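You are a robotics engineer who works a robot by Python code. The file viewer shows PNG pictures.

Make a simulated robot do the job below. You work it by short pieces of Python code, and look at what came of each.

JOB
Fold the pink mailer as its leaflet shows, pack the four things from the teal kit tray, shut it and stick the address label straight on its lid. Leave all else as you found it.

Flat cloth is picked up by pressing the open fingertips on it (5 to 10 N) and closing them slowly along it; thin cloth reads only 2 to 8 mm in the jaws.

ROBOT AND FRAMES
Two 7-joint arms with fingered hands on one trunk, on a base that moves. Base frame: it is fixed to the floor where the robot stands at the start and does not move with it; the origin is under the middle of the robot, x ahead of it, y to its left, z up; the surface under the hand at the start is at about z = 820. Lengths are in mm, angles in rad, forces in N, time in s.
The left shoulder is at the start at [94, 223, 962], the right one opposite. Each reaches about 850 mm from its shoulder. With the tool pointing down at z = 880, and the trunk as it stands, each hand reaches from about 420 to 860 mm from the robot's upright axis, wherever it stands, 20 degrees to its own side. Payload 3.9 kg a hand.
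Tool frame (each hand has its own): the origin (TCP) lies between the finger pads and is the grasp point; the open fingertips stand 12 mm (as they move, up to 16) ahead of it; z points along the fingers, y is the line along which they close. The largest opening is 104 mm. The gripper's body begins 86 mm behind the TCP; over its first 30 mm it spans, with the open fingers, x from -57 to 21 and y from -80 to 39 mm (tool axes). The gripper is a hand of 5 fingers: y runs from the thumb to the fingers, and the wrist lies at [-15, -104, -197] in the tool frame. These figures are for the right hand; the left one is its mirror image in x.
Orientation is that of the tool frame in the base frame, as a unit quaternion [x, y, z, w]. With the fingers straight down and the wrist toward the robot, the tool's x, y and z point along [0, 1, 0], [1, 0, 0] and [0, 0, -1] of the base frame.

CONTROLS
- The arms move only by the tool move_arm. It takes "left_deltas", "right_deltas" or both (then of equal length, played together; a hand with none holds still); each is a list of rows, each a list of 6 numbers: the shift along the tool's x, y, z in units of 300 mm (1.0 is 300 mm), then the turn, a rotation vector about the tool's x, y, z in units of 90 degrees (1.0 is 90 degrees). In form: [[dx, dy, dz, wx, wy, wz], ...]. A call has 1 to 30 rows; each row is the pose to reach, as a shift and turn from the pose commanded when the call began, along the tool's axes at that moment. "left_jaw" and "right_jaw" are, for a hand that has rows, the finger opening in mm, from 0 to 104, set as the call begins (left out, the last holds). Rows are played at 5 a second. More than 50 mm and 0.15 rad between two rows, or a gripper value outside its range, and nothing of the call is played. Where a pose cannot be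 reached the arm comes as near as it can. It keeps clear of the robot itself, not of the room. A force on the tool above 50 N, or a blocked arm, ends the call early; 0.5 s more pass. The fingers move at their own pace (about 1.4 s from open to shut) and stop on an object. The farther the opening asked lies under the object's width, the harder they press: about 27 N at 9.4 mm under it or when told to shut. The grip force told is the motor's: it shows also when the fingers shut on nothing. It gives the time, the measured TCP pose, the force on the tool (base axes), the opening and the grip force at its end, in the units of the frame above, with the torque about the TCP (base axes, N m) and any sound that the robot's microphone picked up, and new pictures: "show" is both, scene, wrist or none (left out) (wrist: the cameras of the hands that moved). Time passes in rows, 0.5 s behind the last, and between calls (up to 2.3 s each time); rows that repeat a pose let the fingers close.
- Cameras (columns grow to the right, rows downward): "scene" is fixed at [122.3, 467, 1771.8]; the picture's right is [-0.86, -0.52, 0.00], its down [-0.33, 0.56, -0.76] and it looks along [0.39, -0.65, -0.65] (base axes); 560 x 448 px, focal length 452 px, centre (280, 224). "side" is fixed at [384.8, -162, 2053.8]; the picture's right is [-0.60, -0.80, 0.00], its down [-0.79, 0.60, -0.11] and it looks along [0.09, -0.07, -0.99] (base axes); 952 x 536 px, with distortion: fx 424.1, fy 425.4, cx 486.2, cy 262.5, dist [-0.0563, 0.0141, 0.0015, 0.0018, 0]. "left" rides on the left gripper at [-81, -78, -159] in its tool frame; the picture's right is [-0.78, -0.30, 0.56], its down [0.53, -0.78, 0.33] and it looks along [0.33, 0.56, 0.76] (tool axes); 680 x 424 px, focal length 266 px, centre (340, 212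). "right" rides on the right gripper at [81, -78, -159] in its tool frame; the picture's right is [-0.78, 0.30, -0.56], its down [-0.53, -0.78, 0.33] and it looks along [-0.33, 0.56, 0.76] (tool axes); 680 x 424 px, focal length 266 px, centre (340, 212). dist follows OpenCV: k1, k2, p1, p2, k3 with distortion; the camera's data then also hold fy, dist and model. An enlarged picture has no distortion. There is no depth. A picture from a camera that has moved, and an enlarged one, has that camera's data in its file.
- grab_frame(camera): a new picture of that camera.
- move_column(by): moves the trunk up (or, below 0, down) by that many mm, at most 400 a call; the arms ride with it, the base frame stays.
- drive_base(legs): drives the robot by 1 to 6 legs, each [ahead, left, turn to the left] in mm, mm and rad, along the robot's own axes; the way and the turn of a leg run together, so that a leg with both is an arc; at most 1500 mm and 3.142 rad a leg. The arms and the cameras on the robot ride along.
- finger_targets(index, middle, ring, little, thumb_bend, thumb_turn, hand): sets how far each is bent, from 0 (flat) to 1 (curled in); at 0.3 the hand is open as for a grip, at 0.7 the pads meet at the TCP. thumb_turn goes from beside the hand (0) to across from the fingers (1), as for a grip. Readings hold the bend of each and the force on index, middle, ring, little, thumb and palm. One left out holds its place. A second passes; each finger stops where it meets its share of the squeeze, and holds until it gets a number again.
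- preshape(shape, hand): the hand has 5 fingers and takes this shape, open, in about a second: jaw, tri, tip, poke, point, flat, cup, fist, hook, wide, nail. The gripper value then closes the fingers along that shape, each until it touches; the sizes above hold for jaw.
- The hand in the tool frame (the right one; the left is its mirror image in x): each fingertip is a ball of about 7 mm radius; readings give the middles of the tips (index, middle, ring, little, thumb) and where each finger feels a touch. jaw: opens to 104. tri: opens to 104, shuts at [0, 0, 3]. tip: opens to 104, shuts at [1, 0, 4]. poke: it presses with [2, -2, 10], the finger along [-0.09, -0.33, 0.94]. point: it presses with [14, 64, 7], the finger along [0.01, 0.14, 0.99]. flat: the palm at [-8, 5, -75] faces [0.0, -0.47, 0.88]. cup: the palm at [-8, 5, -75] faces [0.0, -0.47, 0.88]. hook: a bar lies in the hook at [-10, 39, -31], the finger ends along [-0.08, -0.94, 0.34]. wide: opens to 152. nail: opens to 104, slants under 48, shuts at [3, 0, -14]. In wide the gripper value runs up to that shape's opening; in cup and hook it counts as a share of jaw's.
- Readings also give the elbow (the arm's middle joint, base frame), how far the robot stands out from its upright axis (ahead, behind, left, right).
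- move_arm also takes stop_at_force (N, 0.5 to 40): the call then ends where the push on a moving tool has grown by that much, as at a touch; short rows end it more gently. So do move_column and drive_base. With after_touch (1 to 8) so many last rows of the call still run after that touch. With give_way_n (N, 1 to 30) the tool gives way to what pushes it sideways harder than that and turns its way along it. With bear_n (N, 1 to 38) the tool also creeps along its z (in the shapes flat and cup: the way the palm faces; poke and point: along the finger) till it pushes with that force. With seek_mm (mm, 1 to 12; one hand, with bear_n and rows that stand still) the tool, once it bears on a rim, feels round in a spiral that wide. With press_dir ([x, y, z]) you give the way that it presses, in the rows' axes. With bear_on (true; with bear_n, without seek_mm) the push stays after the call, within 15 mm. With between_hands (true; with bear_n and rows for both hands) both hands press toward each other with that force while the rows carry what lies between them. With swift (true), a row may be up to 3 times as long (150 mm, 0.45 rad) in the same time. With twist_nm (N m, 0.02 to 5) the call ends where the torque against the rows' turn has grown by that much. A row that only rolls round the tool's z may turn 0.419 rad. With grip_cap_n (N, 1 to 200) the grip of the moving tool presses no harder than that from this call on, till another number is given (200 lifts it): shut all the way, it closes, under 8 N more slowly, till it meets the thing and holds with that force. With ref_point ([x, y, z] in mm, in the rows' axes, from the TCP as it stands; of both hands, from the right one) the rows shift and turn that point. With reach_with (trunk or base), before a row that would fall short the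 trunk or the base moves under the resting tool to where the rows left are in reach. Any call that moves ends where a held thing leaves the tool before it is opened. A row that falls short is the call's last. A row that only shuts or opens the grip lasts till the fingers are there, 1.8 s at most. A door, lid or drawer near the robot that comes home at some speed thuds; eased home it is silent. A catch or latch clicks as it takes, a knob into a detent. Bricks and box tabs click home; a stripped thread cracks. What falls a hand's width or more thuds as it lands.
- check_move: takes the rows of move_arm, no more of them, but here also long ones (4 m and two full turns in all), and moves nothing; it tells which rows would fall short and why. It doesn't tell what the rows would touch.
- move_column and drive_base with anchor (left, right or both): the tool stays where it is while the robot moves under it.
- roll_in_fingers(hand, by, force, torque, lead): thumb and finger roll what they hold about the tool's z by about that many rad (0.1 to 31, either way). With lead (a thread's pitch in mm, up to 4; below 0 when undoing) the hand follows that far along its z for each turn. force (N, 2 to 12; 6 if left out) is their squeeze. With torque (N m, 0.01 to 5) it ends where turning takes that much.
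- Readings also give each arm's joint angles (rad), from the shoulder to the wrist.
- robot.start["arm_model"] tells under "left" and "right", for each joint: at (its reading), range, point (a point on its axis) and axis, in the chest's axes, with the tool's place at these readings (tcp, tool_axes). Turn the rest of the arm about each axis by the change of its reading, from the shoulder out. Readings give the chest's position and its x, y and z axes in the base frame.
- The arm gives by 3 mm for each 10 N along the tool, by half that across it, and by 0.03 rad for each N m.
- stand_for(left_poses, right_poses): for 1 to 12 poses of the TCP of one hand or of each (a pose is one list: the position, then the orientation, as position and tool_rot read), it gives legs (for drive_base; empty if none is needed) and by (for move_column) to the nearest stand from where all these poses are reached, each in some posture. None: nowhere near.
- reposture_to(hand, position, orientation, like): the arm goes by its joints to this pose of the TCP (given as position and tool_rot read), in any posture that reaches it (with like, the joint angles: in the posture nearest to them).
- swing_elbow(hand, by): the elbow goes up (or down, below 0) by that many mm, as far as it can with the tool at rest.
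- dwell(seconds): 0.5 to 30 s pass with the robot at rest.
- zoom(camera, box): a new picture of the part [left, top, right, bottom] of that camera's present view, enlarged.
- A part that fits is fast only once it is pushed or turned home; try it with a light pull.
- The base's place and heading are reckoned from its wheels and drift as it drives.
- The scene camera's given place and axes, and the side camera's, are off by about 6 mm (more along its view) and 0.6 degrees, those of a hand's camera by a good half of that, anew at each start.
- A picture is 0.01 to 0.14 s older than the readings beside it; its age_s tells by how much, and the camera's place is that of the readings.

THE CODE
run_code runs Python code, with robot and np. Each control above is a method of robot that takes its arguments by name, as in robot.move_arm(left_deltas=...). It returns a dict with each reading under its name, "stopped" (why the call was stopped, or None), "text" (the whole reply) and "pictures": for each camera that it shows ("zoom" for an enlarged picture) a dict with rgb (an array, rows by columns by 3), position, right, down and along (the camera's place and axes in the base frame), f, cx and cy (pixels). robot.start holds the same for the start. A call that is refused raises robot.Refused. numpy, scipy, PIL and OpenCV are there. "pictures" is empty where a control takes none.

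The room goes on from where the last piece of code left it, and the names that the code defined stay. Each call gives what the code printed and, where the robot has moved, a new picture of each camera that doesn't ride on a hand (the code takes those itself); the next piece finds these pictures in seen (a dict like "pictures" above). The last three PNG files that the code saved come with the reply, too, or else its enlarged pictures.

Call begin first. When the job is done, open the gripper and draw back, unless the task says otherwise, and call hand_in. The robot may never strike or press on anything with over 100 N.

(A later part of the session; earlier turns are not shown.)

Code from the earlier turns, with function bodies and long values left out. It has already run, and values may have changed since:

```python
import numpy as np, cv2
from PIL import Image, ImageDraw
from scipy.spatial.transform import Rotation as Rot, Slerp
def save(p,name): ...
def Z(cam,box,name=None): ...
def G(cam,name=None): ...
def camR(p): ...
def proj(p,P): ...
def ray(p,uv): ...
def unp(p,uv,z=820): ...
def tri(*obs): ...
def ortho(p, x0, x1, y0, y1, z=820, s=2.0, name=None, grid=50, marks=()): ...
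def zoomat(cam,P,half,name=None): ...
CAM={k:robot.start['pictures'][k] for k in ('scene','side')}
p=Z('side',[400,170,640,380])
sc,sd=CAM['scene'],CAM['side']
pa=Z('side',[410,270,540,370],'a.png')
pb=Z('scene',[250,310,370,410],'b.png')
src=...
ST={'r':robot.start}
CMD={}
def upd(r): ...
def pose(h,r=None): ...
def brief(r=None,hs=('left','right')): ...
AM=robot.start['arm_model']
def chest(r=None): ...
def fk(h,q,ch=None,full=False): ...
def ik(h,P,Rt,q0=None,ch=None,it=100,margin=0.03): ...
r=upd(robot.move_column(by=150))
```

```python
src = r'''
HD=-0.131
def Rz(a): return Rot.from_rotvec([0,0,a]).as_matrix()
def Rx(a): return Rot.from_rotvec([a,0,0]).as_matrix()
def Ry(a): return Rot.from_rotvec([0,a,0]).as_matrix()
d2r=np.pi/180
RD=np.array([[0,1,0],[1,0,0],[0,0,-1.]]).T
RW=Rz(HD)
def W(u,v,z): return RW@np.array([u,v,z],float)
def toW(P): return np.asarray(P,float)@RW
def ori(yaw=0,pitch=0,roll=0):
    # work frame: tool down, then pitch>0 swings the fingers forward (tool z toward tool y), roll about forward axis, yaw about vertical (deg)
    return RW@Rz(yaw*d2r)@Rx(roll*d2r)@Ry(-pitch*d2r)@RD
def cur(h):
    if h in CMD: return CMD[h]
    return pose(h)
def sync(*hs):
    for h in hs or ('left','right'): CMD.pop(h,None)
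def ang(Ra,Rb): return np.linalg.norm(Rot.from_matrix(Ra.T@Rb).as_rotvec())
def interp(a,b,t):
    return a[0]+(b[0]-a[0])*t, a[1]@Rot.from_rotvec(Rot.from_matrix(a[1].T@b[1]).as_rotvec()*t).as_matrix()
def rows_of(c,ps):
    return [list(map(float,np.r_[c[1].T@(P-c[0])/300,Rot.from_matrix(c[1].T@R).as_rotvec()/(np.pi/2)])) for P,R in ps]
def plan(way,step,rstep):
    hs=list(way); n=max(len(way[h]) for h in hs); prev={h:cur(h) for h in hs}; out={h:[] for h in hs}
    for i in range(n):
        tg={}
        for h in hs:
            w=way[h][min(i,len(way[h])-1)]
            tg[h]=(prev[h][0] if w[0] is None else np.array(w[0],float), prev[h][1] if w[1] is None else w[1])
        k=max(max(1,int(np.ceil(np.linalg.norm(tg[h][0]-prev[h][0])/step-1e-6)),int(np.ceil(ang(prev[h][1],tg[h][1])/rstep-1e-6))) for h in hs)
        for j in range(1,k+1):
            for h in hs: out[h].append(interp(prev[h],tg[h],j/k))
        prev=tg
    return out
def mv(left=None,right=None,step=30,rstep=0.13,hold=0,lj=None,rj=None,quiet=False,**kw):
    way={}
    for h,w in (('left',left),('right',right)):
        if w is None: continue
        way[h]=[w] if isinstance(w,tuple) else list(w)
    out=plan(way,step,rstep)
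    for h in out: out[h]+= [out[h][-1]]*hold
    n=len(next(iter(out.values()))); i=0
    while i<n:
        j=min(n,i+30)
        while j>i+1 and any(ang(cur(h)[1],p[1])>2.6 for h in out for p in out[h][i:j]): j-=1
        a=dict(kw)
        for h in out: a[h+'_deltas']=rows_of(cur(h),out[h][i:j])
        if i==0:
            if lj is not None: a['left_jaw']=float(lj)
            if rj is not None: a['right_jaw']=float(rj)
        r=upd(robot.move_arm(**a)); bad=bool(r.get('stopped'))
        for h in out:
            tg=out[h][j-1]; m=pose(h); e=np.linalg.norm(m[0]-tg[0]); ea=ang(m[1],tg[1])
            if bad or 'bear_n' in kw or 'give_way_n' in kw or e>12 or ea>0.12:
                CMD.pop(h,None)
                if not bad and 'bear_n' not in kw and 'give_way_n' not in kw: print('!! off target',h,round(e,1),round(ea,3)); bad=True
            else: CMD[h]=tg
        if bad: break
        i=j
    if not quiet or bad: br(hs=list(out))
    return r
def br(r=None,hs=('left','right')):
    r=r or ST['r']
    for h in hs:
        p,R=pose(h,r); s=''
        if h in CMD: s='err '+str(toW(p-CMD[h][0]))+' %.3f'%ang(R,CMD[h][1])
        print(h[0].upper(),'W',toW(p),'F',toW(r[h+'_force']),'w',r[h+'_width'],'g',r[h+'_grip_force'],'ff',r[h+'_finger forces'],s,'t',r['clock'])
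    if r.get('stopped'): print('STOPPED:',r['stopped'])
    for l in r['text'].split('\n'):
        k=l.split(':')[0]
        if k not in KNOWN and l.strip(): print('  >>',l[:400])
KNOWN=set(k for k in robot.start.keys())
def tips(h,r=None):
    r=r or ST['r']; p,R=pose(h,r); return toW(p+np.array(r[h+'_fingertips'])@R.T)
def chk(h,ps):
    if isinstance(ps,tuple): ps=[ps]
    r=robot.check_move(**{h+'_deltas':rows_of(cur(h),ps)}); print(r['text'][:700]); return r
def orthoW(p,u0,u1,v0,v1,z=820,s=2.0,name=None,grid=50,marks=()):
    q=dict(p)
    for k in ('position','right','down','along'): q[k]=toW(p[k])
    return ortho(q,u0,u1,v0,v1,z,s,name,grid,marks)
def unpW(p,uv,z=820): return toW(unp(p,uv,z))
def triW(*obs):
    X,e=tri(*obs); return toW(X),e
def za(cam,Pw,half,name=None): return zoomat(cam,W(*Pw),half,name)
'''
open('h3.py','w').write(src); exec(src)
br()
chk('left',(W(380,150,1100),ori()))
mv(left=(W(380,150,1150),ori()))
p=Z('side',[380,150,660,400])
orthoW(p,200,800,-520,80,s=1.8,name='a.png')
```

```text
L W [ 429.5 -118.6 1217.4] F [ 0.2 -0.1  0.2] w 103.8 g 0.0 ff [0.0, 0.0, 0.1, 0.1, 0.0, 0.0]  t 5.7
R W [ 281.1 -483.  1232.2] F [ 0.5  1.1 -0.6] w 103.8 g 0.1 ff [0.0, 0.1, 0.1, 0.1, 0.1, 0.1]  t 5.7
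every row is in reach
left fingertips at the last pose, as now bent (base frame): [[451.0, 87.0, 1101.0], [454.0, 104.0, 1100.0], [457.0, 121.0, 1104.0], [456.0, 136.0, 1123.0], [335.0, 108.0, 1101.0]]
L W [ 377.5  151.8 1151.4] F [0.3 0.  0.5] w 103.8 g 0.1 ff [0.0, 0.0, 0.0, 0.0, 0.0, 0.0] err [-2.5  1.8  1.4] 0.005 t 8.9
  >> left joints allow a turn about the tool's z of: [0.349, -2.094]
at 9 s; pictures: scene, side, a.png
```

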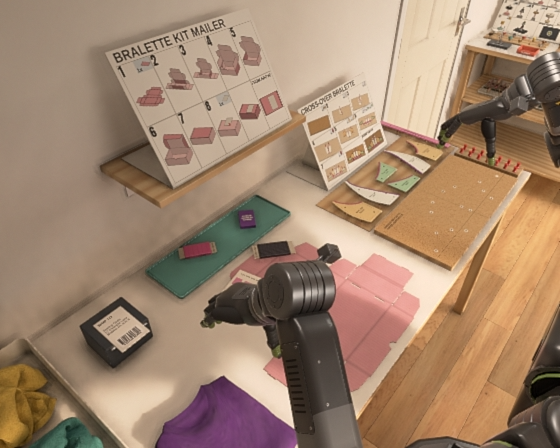

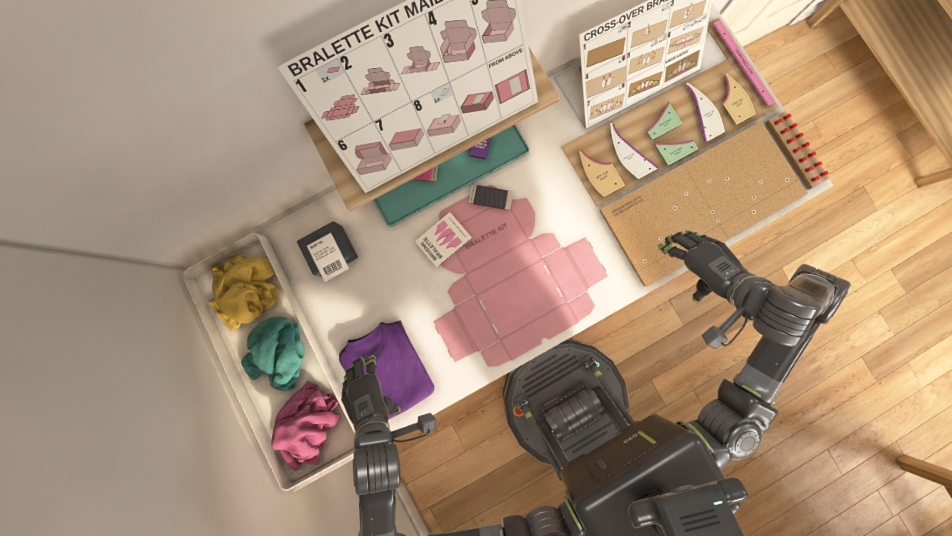

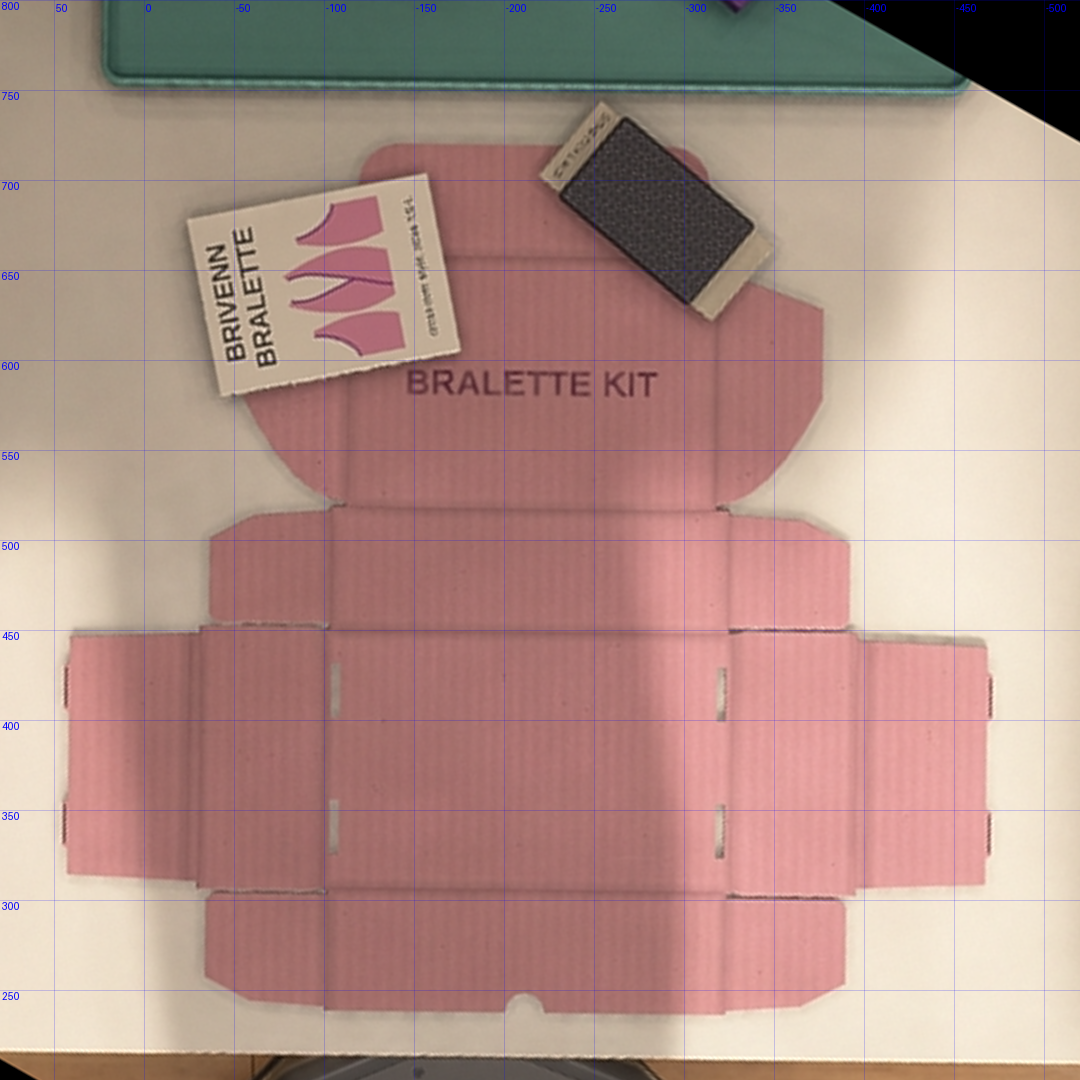

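```python
mv(left=(W(470,20,960),ori(-20)),right=(W(450,-400,960),ori(20)))
pl=G('left','a.png'); pr=G('right','b.png')
print(ST['r']['left_joint angles'],ST['r']['right_joint angles'],toW(ST['r']['left_elbow']),toW(ST['r']['right_elbow']))
```

```text
L W [468.2  21.  961.6] F [ 0.4 -1.   0.7] w 103.8 g 0.1 ff [0.0, 0.1, 0.0, 0.1, 0.0, 0.0] err [-1.8  1.   1.6] 0.005 t 12.5
R W [ 448.9 -398.7  958.4] F [ 0.5  0.2 -0.2] w 103.8 g 0.0 ff [0.1, 0.0, 0.1, 0.1, 0.0, 0.0] err [-1.1  1.3 -1.6] 0.006 t 12.5
  >> left joints allow a turn about the tool's z of: [0.175, -2.967]
  >> right joints allow a turn about the tool's z of: [3.142, -0.175]
[1.529, 0.927, -1.349, 1.689, -1.892, 1.121, -2.693] [1.499, 0.862, -1.323, 1.791, -1.986, 1.182, -2.531] [ 140.3  258.3 1118.3] [ 155.6 -674.9 1110.6]
at 13 s; pictures: scene, side, a.png, b.png
```

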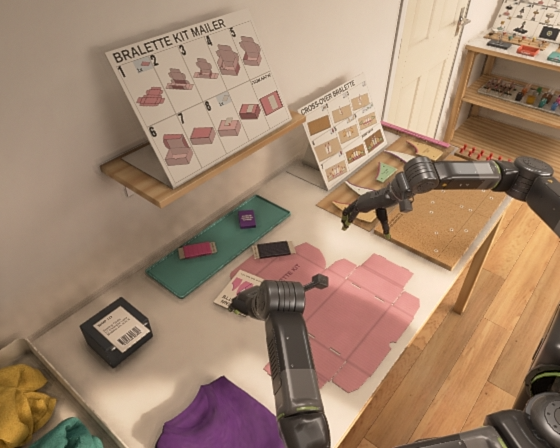

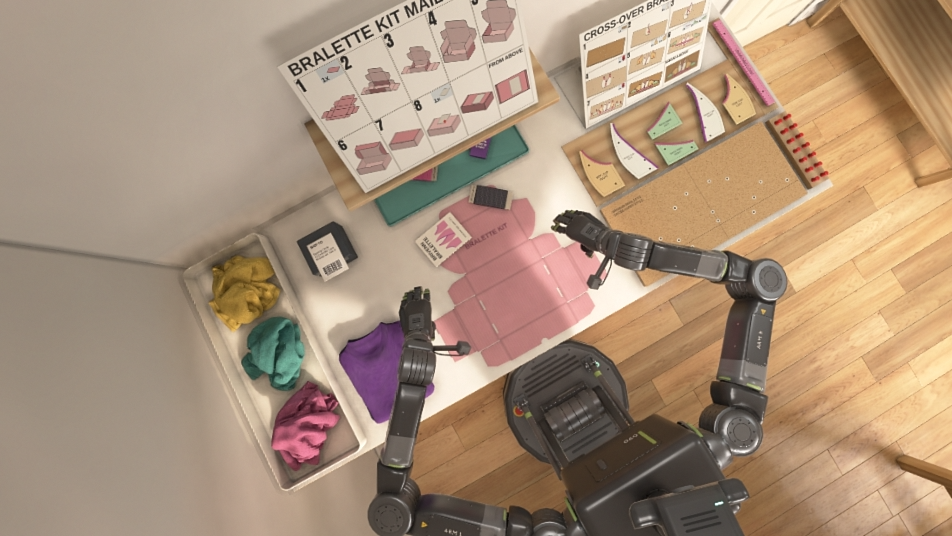

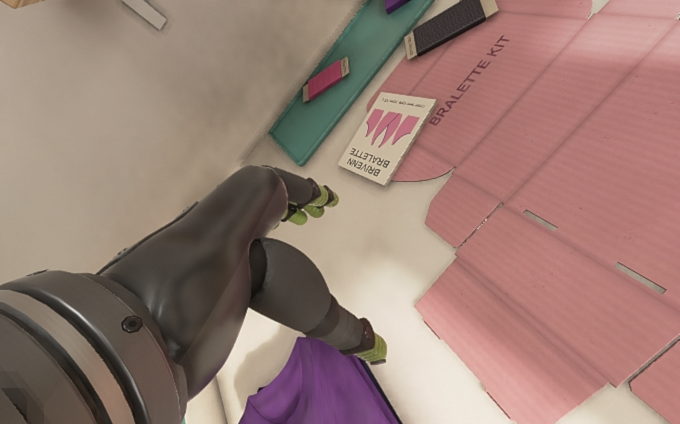

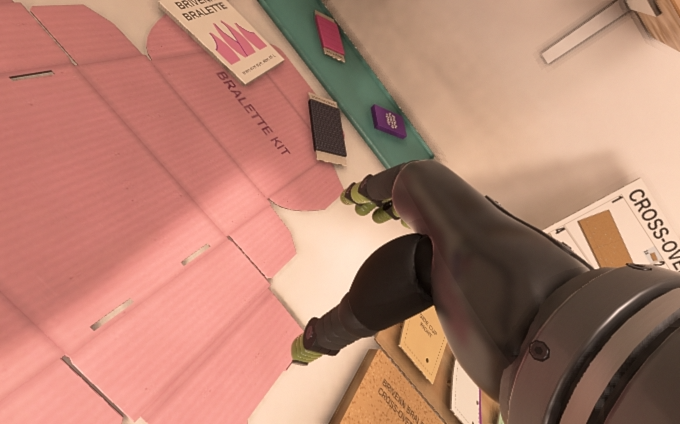

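```python
a=Z('left',[320,80,490,200],'a.png'); b=Z('right',[260,80,430,220],'b.png'); c=Z('left',[400,210,600,400],'c.png')
```

```text
at 13 s; pictures: a.png, b.png, c.png
```

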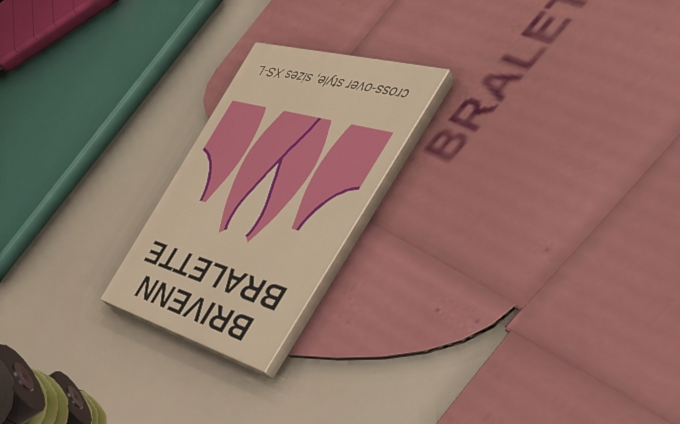

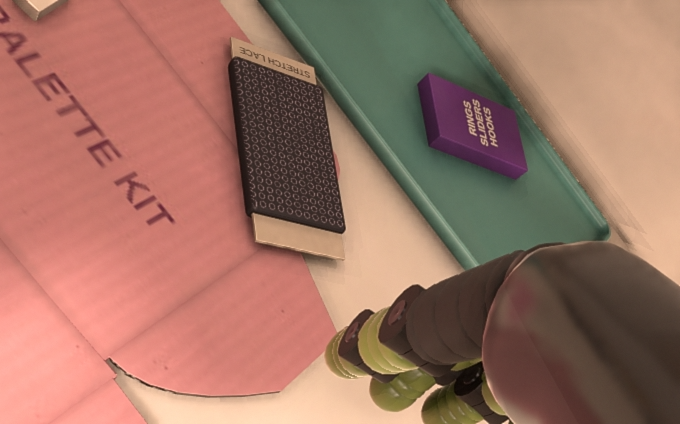

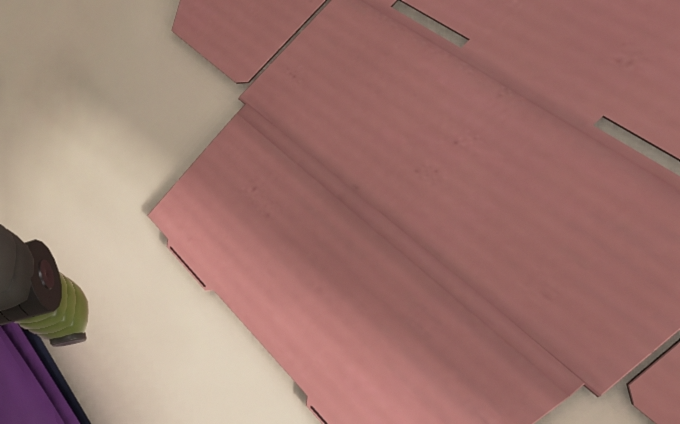

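```python
orthoW(pl,230,800,-350,100,z=822,s=1.8,name='a.png')
orthoW(pr,230,900,-520,-20,z=822,s=1.6,name='b.png')
for s in ['poke','point','flat','hook','tip','nail','tri','jaw']:
    r=upd(robot.preshape(shape=s,hand='right')); print(s,r['right_bend'],r['right_fingertips'],r['right_width'])
print(r['text'])
```

```text
poke [0.68, 0.92, 0.91, 0.92, 1.0, 0.92] [[1.6, 4.2, 2.9], [-8.7, -3.4, -45.4], [-25.0, -7.0, -49.5], [-38.2, -8.1, -54.7], [12.3, 0.9, -36.1]] 0.4
point [0.28, 0.96, 0.97, 0.95, 1.0, 0.58] [[14.1, 63.7, -0.9], [-10.0, -7.7, -52.4], [-24.8, -9.7, -58.9], [-36.6, -12.5, -59.3], [17.5, 32.6, -27.4]] 0.4
flat [0.0, 0.03, 0.08, 0.16, 0.33, 0.15] [[11.8, 96.3, -23.7], [-11.0, 102.6, -16.5], [-31.6, 89.0, -14.6], [-56.0, 66.5, -28.7], [43.5, 55.5, -47.7]] 0.4
hook [0.56, 0.48, 0.56, 0.61, 0.75, 0.13] [[8.5, 36.0, -14.9], [-11.4, 41.1, -6.9], [-27.6, 33.3, -16.3], [-47.6, 26.8, -28.1], [48.4, 51.2, -42.9]] 40.0
tip [0.32, 0.9, 0.92, 0.93, 0.32, 0.94] [[0.0, 56.2, 2.8], [-8.7, -1.1, -42.0], [-25.0, -6.5, -50.3], [-37.6, -8.8, -57.2], [5.3, -54.6, 3.3]] 97.5
nail [0.31, 0.93, 0.95, 0.96, 0.34, 0.97] [[0.4, 56.7, 3.4], [-8.6, -4.5, -47.3], [-24.9, -6.7, -55.3], [-36.3, -8.4, -62.5], [0.7, -58.4, 2.1]] 96.8
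tri [0.3, 0.35, 0.95, 0.96, 0.34, 0.97] [[10.1, 59.4, 3.6], [-9.2, 53.6, 4.5], [-24.9, -6.7, -55.3], [-36.3, -8.4, -62.5], [0.7, -58.4, 2.1]] 95.8
jaw [0.3, 0.3, 0.37, 0.4, 0.34, 0.97] [[6.0, 59.3, 3.4], [-11.1, 58.7, 4.2], [-28.0, 50.2, 2.1], [-44.4, 48.8, -13.7], [0.7, -58.4, 2.1]] 98.5
clock: 21.1
left_position: [467.0, -40.2, 961.5]
left_tool_rot: [0.854, 0.52, 0.001, -0.002]
left_force: [0.8, 0.5, -0.3]
left_ft_torque: [0.0, -0.03, -0.01]
left_width: 103.8
left_grip_force: 0.1
left_shape: jaw
left_bend: [0.3, 0.3, 0.3, 0.3, 0.3, 0.97]
left_finger forces: [0.0, 0.0, 0.1, 0.1, 0.0, 0.0]
left_fingertips: [[-6.6, 58.0, 2.9], [10.6, 58.8, 4.3], [28.4, 60.1, -0.3], [42.6, 56.9, -19.5], [-0.7, -58.7, 2.1]]
left_joint angles: [1.529, 0.927, -1.349, 1.689, -1.892, 1.121, -2.693]
left_elbow: [172.8, 237.8, 1118.3]
right_position: [393.1, -454.0, 958.3]
right_tool_rot: [0.627, 0.779, 0.002, -0.002]
right_force: [0.1, 0.2, 0.6]
right_ft_torque: [-0.03, -0.02, -0.02]
right_width: 98.5
right_grip_force: 0.1
right_shape: jaw
right_bend: [0.3, 0.3, 0.37, 0.4, 0.34, 0.97]
right_finger forces: [0.0, 0.0, 0.0, 0.0, 0.0, 0.1]
right_fingertips: [[6.0, 59.3, 3.4], [-11.1, 58.7, 4.2], [-28.0, 50.2, 2.1], [-44.4, 48.8, -13.7], [0.7, -58.4, 2.1]]
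right_joint angles: [1.499, 0.862, -1.323, 1.791, -1.986, 1.182, -2.531]
right_elbow: [66.1, -689.4, 1110.6]
trunk travel left (down, up): [-255.0, 136.0]
robot x, y, heading: [-130.6, -199.5, -0.13]
stands out: [647.0, 391.0, 546.0, 532.0]
chest position: [-136.0, -198.8, 1138.8]
chest axes: [[0.9891, -0.1295, -0.0699], [0.1298, 0.9915, -0.0002], [0.0694, -0.0089, 0.9976]]
at 21 s; pictures: scene, side, a.png, b.png
```

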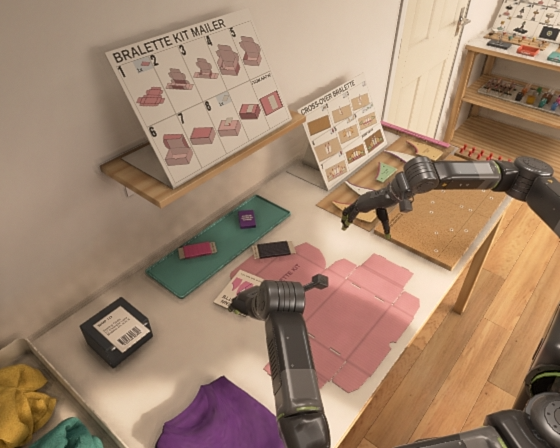

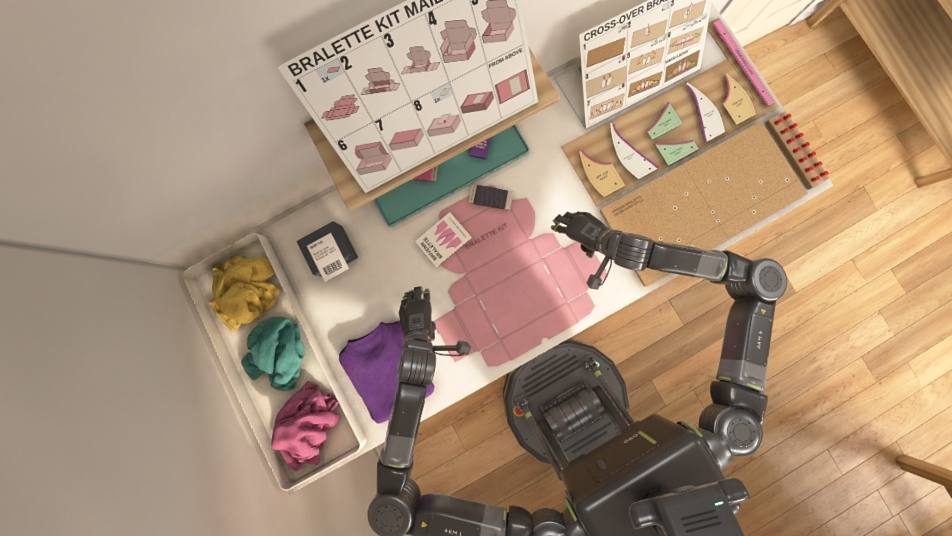

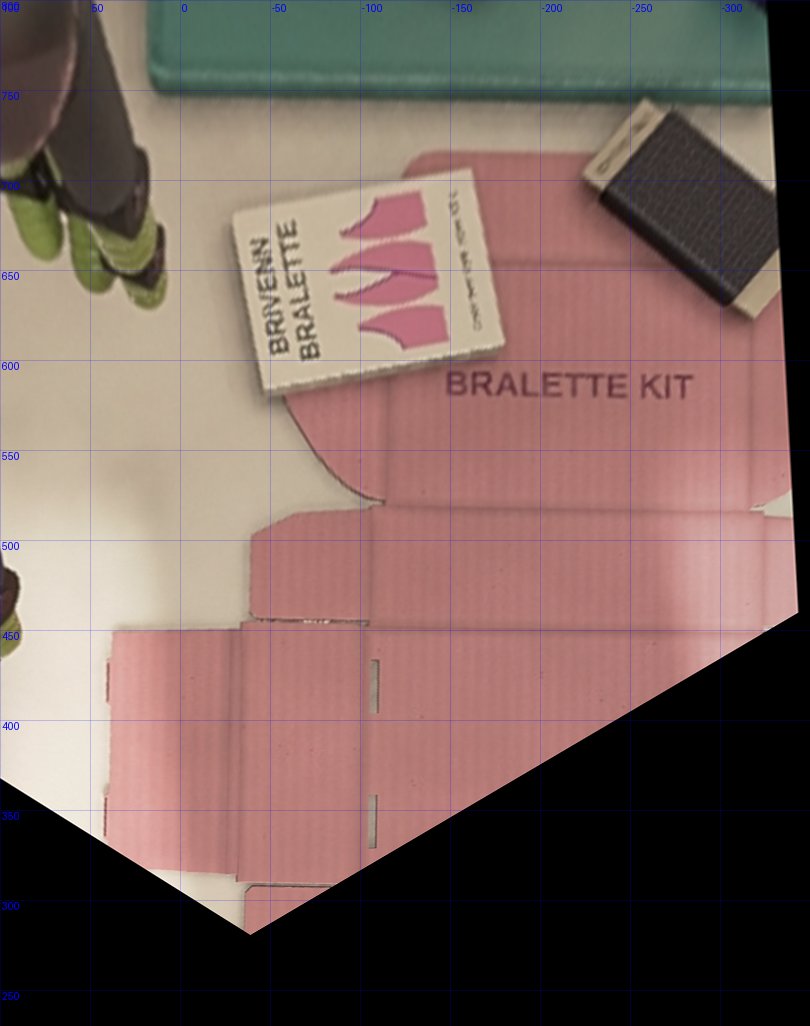

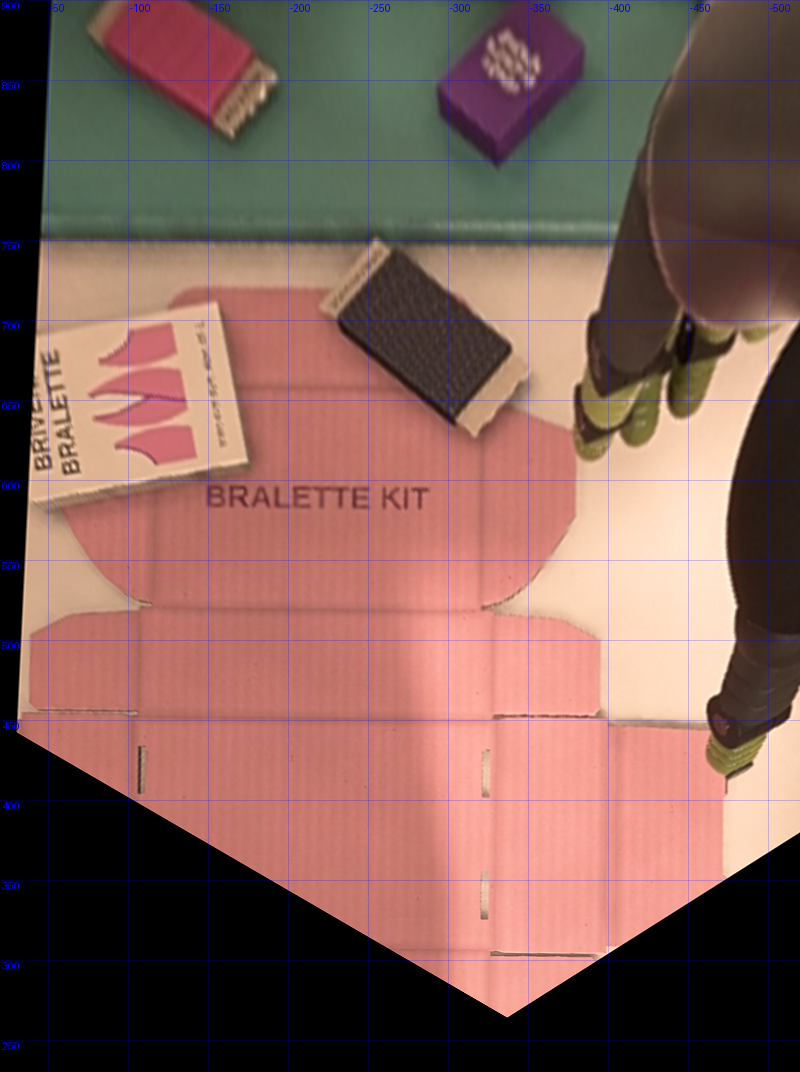

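```python
upd(robot.preshape(shape='nail',hand='right'))
ims=[]
for w in [70,48,30,10]:
    r=mv(right=(None,None),rj=w,hold=4,quiet=True); print(w,r['right_bend'],r['right_fingertips'],r['right_width'])
    ims.append(Z('right',[250,150,450,380])['rgb'])
    print(ims[-1].shape)
save(np.vstack([np.hstack(ims[:2]),np.hstack(ims[2:])]),'a.png')
za('scene',(430,-400,1020),45,'b.png')
```

```text
70 [0.43, 0.93, 0.95, 0.96, 0.44, 1.0] [[-0.2, 42.2, 2.9], [-9.1, -3.5, -47.2], [-24.9, -6.8, -54.5], [-37.2, -8.3, -62.4], [-0.1, -42.6, 2.4]] 70.5
(424, 680, 3)
48 [0.6, 0.93, 0.95, 0.96, 0.38, 1.0] [[1.0, 30.3, -13.8], [-9.1, -3.5, -47.2], [-24.9, -6.8, -54.5], [-37.0, -8.5, -61.3], [0.6, -31.7, -14.8]] 48.0
(424, 680, 3)
30 [0.7, 0.93, 0.95, 0.96, 0.5, 1.0] [[2.0, 22.5, -14.4], [-9.1, -3.5, -47.2], [-24.9, -6.8, -54.5], [-37.0, -8.5, -61.3], [1.8, -23.6, -15.0]] 30.3
(424, 680, 3)
10 [0.74, 0.93, 0.95, 0.96, 0.5, 1.0] [[3.6, 12.3, -13.1], [-8.8, -4.3, -46.7], [-24.9, -6.8, -54.5], [-35.3, -8.0, -61.1], [2.8, -13.2, -15.5]] 8.4
(424, 680, 3)
at 30 s; pictures: scene, side, a.png, b.png
```

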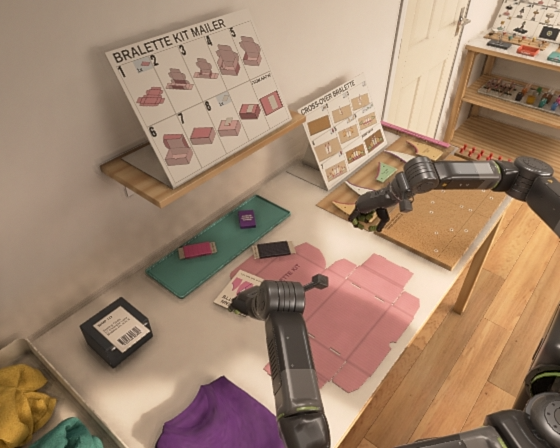

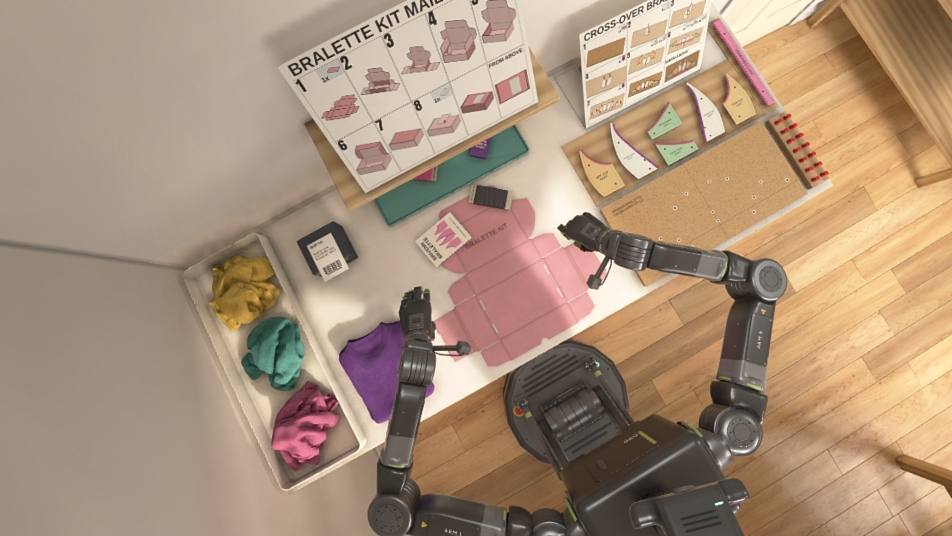

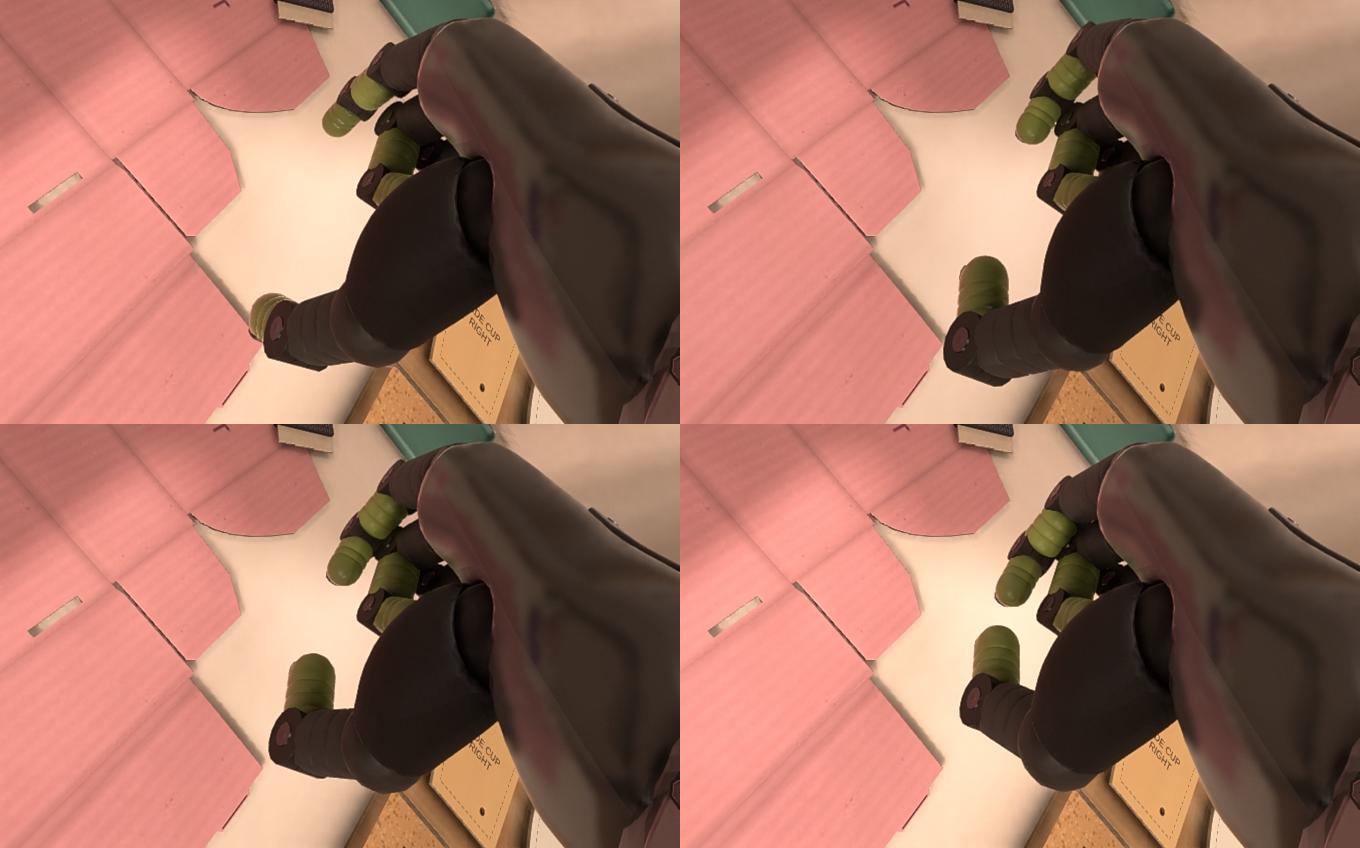

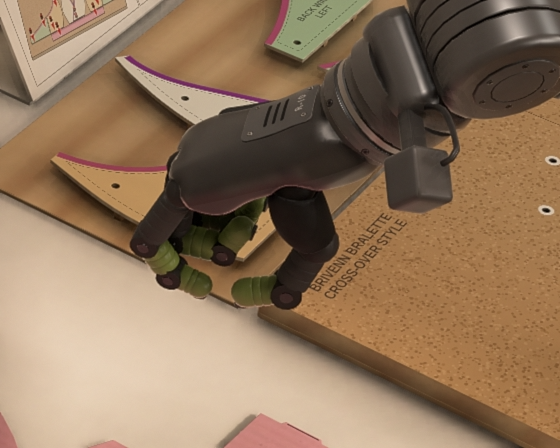

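```python
mv(right=(W(450,-400,1000),ori(20)),rj=100)
p=Z('side',[230,60,720,440])
orthoW(p,150,1000,-750,450,s=1.0,name='a.png')
a2=G('left')
i1=orthoW(a,560,740,-200,0,z=831,s=3,grid=20); 
b1=Z('side',[400,170,540,280])
i2=orthoW(b1,560,740,-200,0,z=831,s=3,grid=20)
i3=orthoW(b,600,780,-400,-200,z=834,s=3,grid=20)
i4=orthoW(b1,600,780,-400,-200,z=834,s=3,grid=20)
save(np.vstack([np.hstack([i1,i2]),np.hstack([i3,i4])]),'b.png')
```

```text
R W [ 448.1 -400.  1000.1] F [ 0.6 -0.5 -0.3] w 95.0 g 0.0 ff [0.0, 0.0, 0.0, 0.0, 0.0, 0.1] err [-1.9  0.   0.1] 0.006 t 31.6
  >> right joints allow a turn about the tool's z of: [2.793, -0.175]
at 32 s; pictures: scene, side, a.png, b.png
```

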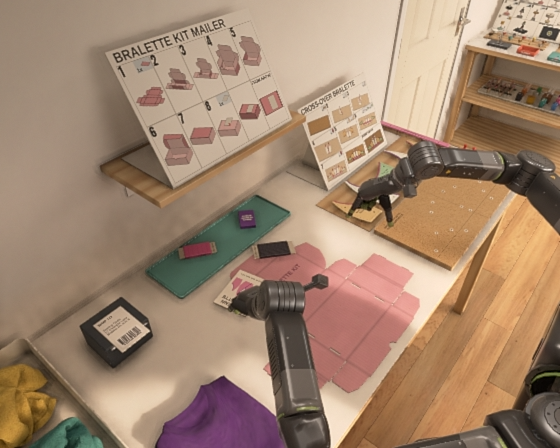

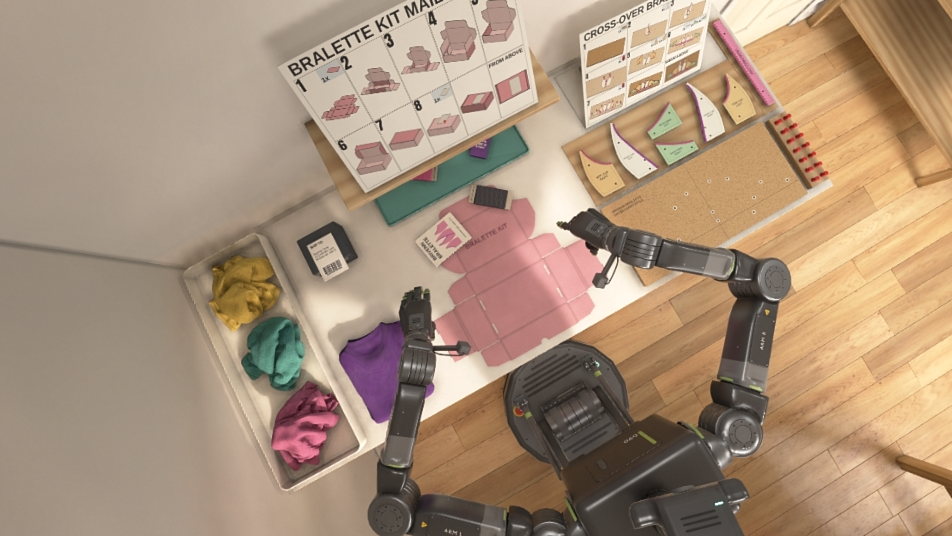

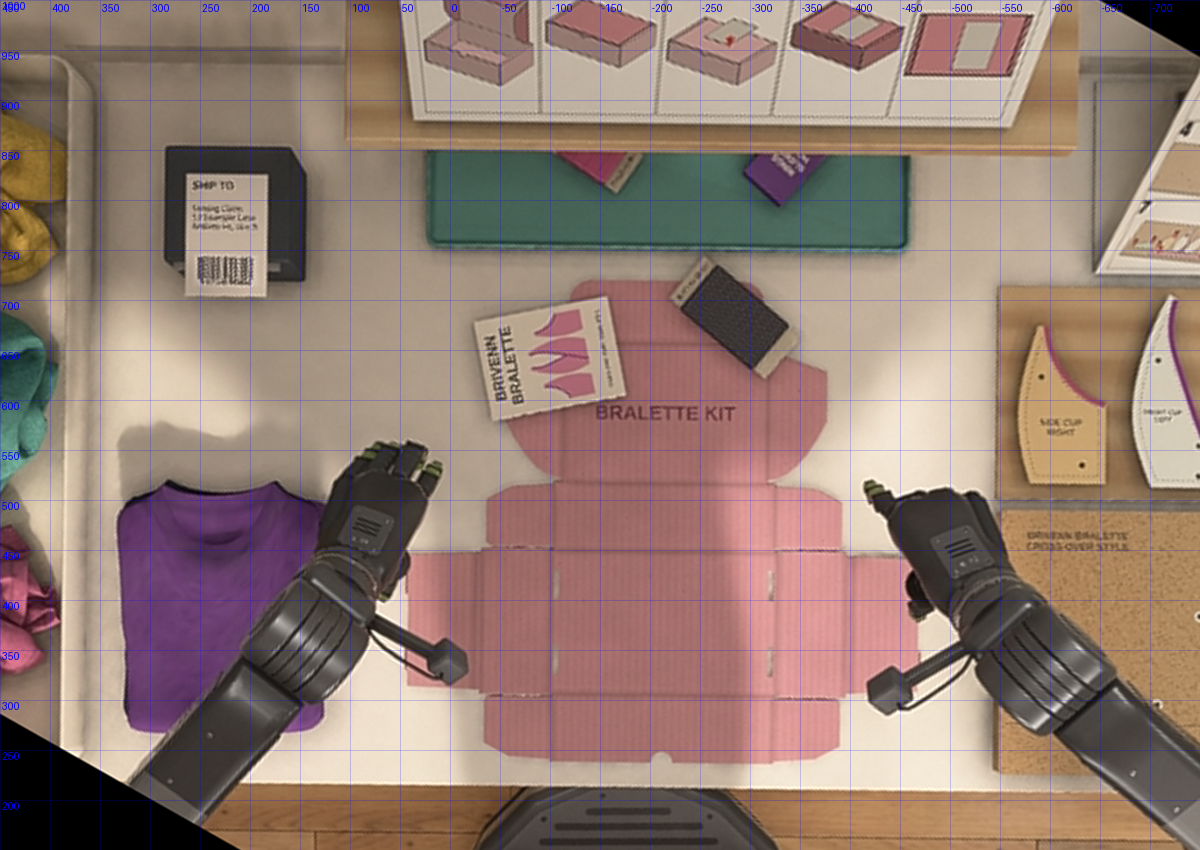

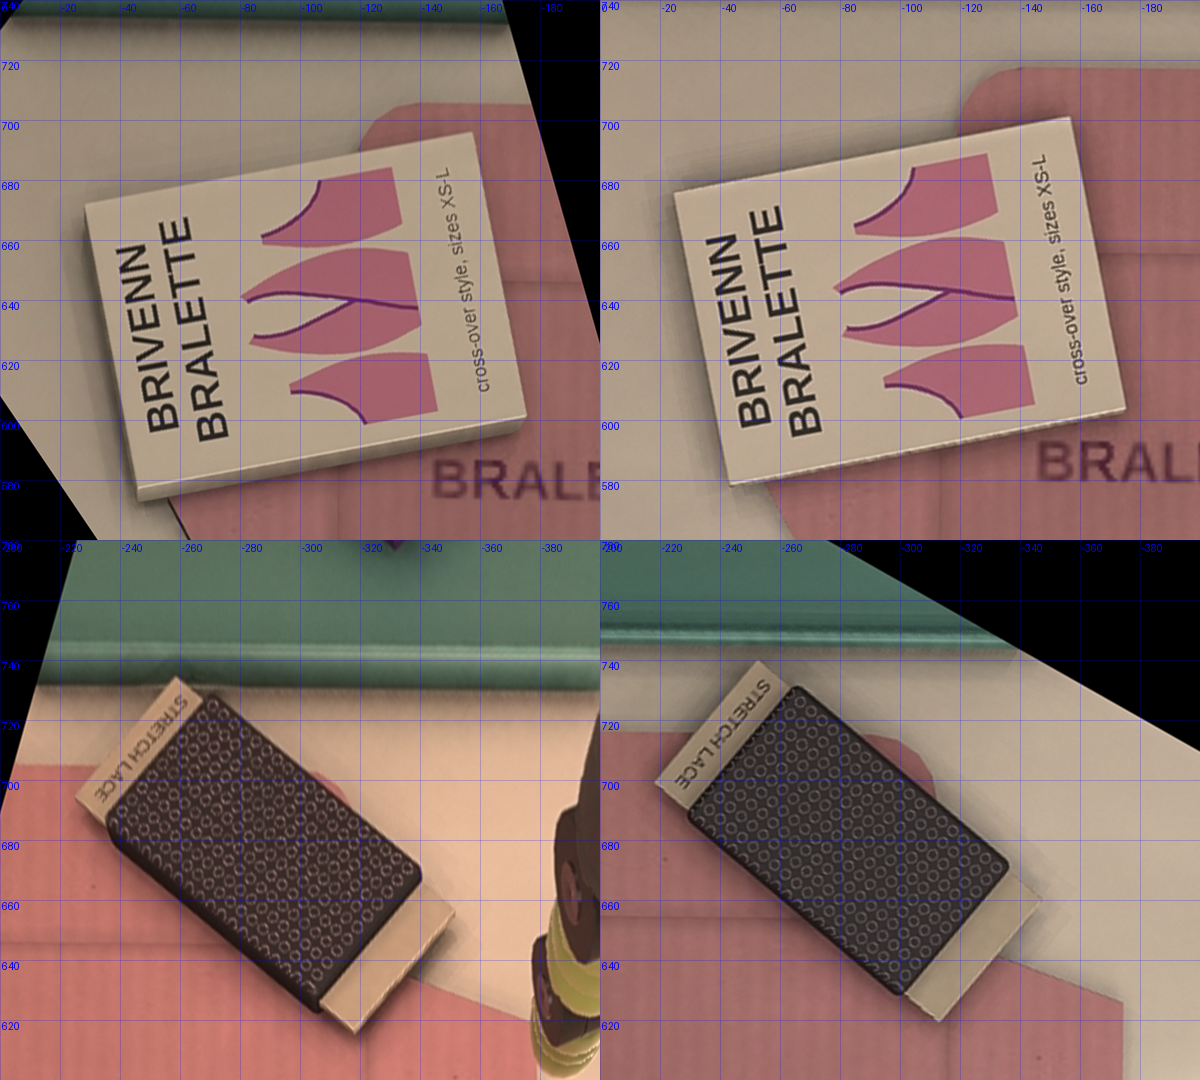

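```python
upd(robot.preshape(shape='jaw',hand='right'))
upd(robot.preshape(shape='wide',hand='left'))
for w in [125,100]:
    r=mv(left=(None,None),lj=w,hold=4,quiet=True); print(w,r['left_bend'],r['left_fingertips'],r['left_width'])
mv(left=(W(630,50,870),ori(10)),lj=122)
r=mv(left=(W(630,50,810),ori(10)),step=4,stop_at_force=3)
print(tips('left'))
mv(left=(W(630,50,880),ori(10)))
```

```text
125 [0.24, 0.24, 0.23, 0.16, 0.0, 1.0] [[-6.0, 68.8, -4.3], [10.7, 70.1, -2.1], [28.1, 70.0, -5.5], [43.3, 66.2, -27.0], [0.2, -70.2, -3.7]] 124.6
100 [0.32, 0.32, 0.32, 0.32, 0.35, 0.97] [[-6.0, 57.0, 3.0], [11.8, 56.8, 3.8], [26.7, 57.0, 0.0], [42.9, 56.4, -19.1], [-0.1, -57.1, 2.3]] 97.8
L W [629.4  51.7 874.1] F [-0.1  1.2  0.4] w 121.6 g 0.0 ff [0.0, 0.1, 0.0, 0.0, 0.0, 0.0] err [-0.6  1.7  4.1] 0.007 t 39.5
  >> left joints allow a turn about the tool's z of: [0.175, -0.698]
L W [630.3  51.2 825.4] F [1.  0.3 1.1] w 122.2 g 0.2 ff [0.1, 0.8, 0.0, 0.1, 0.0, 0.1]  t 42.9
STOPPED: stopped in row 15 (left hand): the force on the tool changed by as much as was asked; the commanded pose now lies on the row's line, as far along as the tool got
  >> left_touch: [-, [8.2, 71.8, 5.3], -, -, -]
  >> left joints allow a turn about the tool's z of: [0.175, -0.698]
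  >> stopped in row 15 (left hand): the force on the tool changed by as much as was asked; the commanded pose now lies on the row's line, as far along as the tool got
[[698.6  56.9 827.9]
 [695.5  73.4 827.8]
 [694.1  90.1 830.7]
 [687.7 105.5 851. ]
 [563.4  39.  828.4]]
L W [626.2  53.4 879.6] F [-0.5  0.1  0.1] w 121.9 g 0.0 ff [0.0, 0.0, 0.0, 0.0, 0.0, 0.0] err [-3.8  3.4 -0.4] 0.005 t 43.7
  >> left joints allow a turn about the tool's z of: [0.175, -0.698]
at 44 s; pictures: scene, side
```

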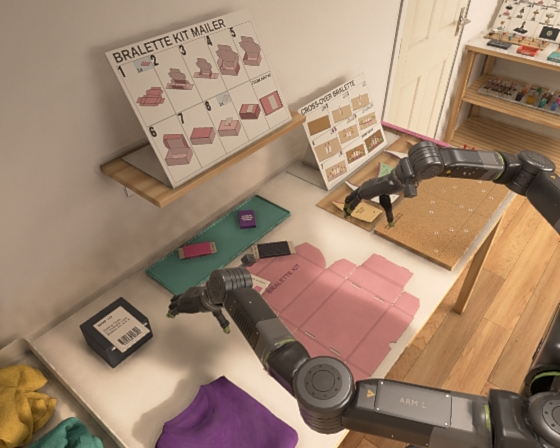

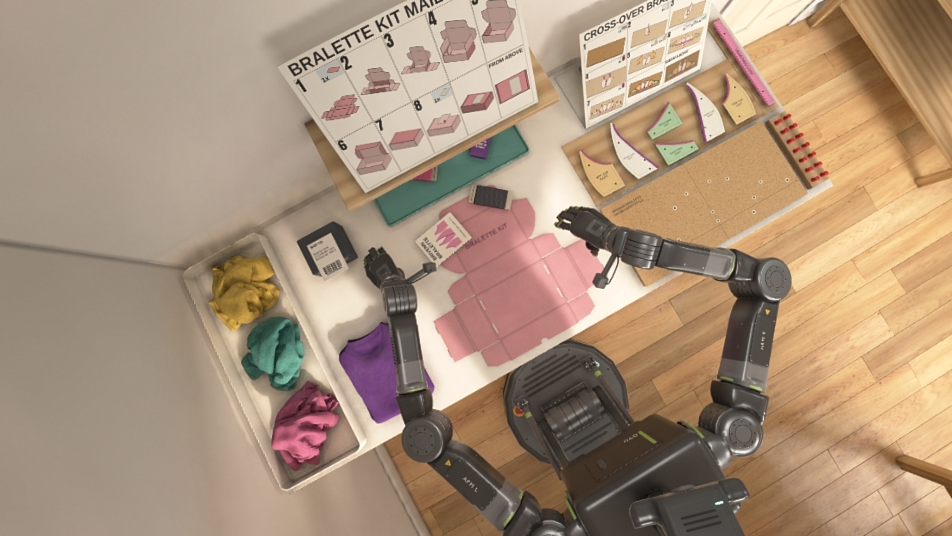

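```python
src=r'''
ZT=820.5
def settle(*hs,tol=0.9,n=2):
    # in free air: remove the remaining offset between wanted and measured pose
    for k in range(n):
        upd(robot.dwell(seconds=0.5)); w={}
        for h in hs:
            if h not in CMD: continue
            tg=CMD[h]; m=pose(h)
            if np.linalg.norm(m[0]-tg[0])>tol or ang(m[1],tg[1])>0.012:
                w[h]=tg; CMD[h]=m
        if not w: break
        mv(quiet=True,hold=1,**w)
    br(hs=hs)
KNOWN|={"left joints allow a turn about the tool's z of","right joints allow a turn about the tool's z of"}
def shape(h,s):
    return upd(robot.preshape(shape=s,hand=h))
def fing(h,**k):
    return upd(robot.finger_targets(hand=h,**k))
def dwell(s=0.5):
    return upd(robot.dwell(seconds=s))
'''
open('h4.py','w').write(src); exec(src)
dwell(); br(hs=['left'])
mv(left=(W(640,-101,870),ori(10.8)),lj=116)
settle('left')
print(tips('left'))
a=G('left','a.png')
orthoW(a,560,740,-200,0,z=831,s=3,grid=20,marks=tips('left'),name='b.png');
```

```text
L W [626.7  53.2 879.1] F [ 0.7 -0.6  0.8] w 121.9 g 0.0 ff [0.1, 0.0, 0.0, 0.0, 0.0, 0.1] err [-3.3  3.2 -0.9] 0.006 t 46.2
  >> left_mean force: [-0.16, 0.2, -0.1]
  >> right_mean force: [0.16, 0.02, -0.24]
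L W [ 639.8 -100.7  870.8] F [-0.2 -0.4  0.2] w 117.0 g 0.0 ff [0.1, 0.0, 0.0, 0.0, 0.0, 0.1] err [-0.2  0.3  0.8] 0.008 t 48.0
L W [ 640.7 -101.7  868.7] F [-0.5 -0.6  0.2] w 117.0 g 0.0 ff [0.1, 0.1, 0.1, 0.1, 0.0, 0.1] err [ 0.7 -0.7 -1.3] 0.004 t 51.1
[[ 705.3  -95.5  868.6]
 [ 702.4  -78.7  866.9]
 [ 699.5  -62.9  872.4]
 [ 695.4  -47.   892.4]
 [ 576.7 -112.8  870.7]]
at 51 s; pictures: scene, side, a.png, b.png
```

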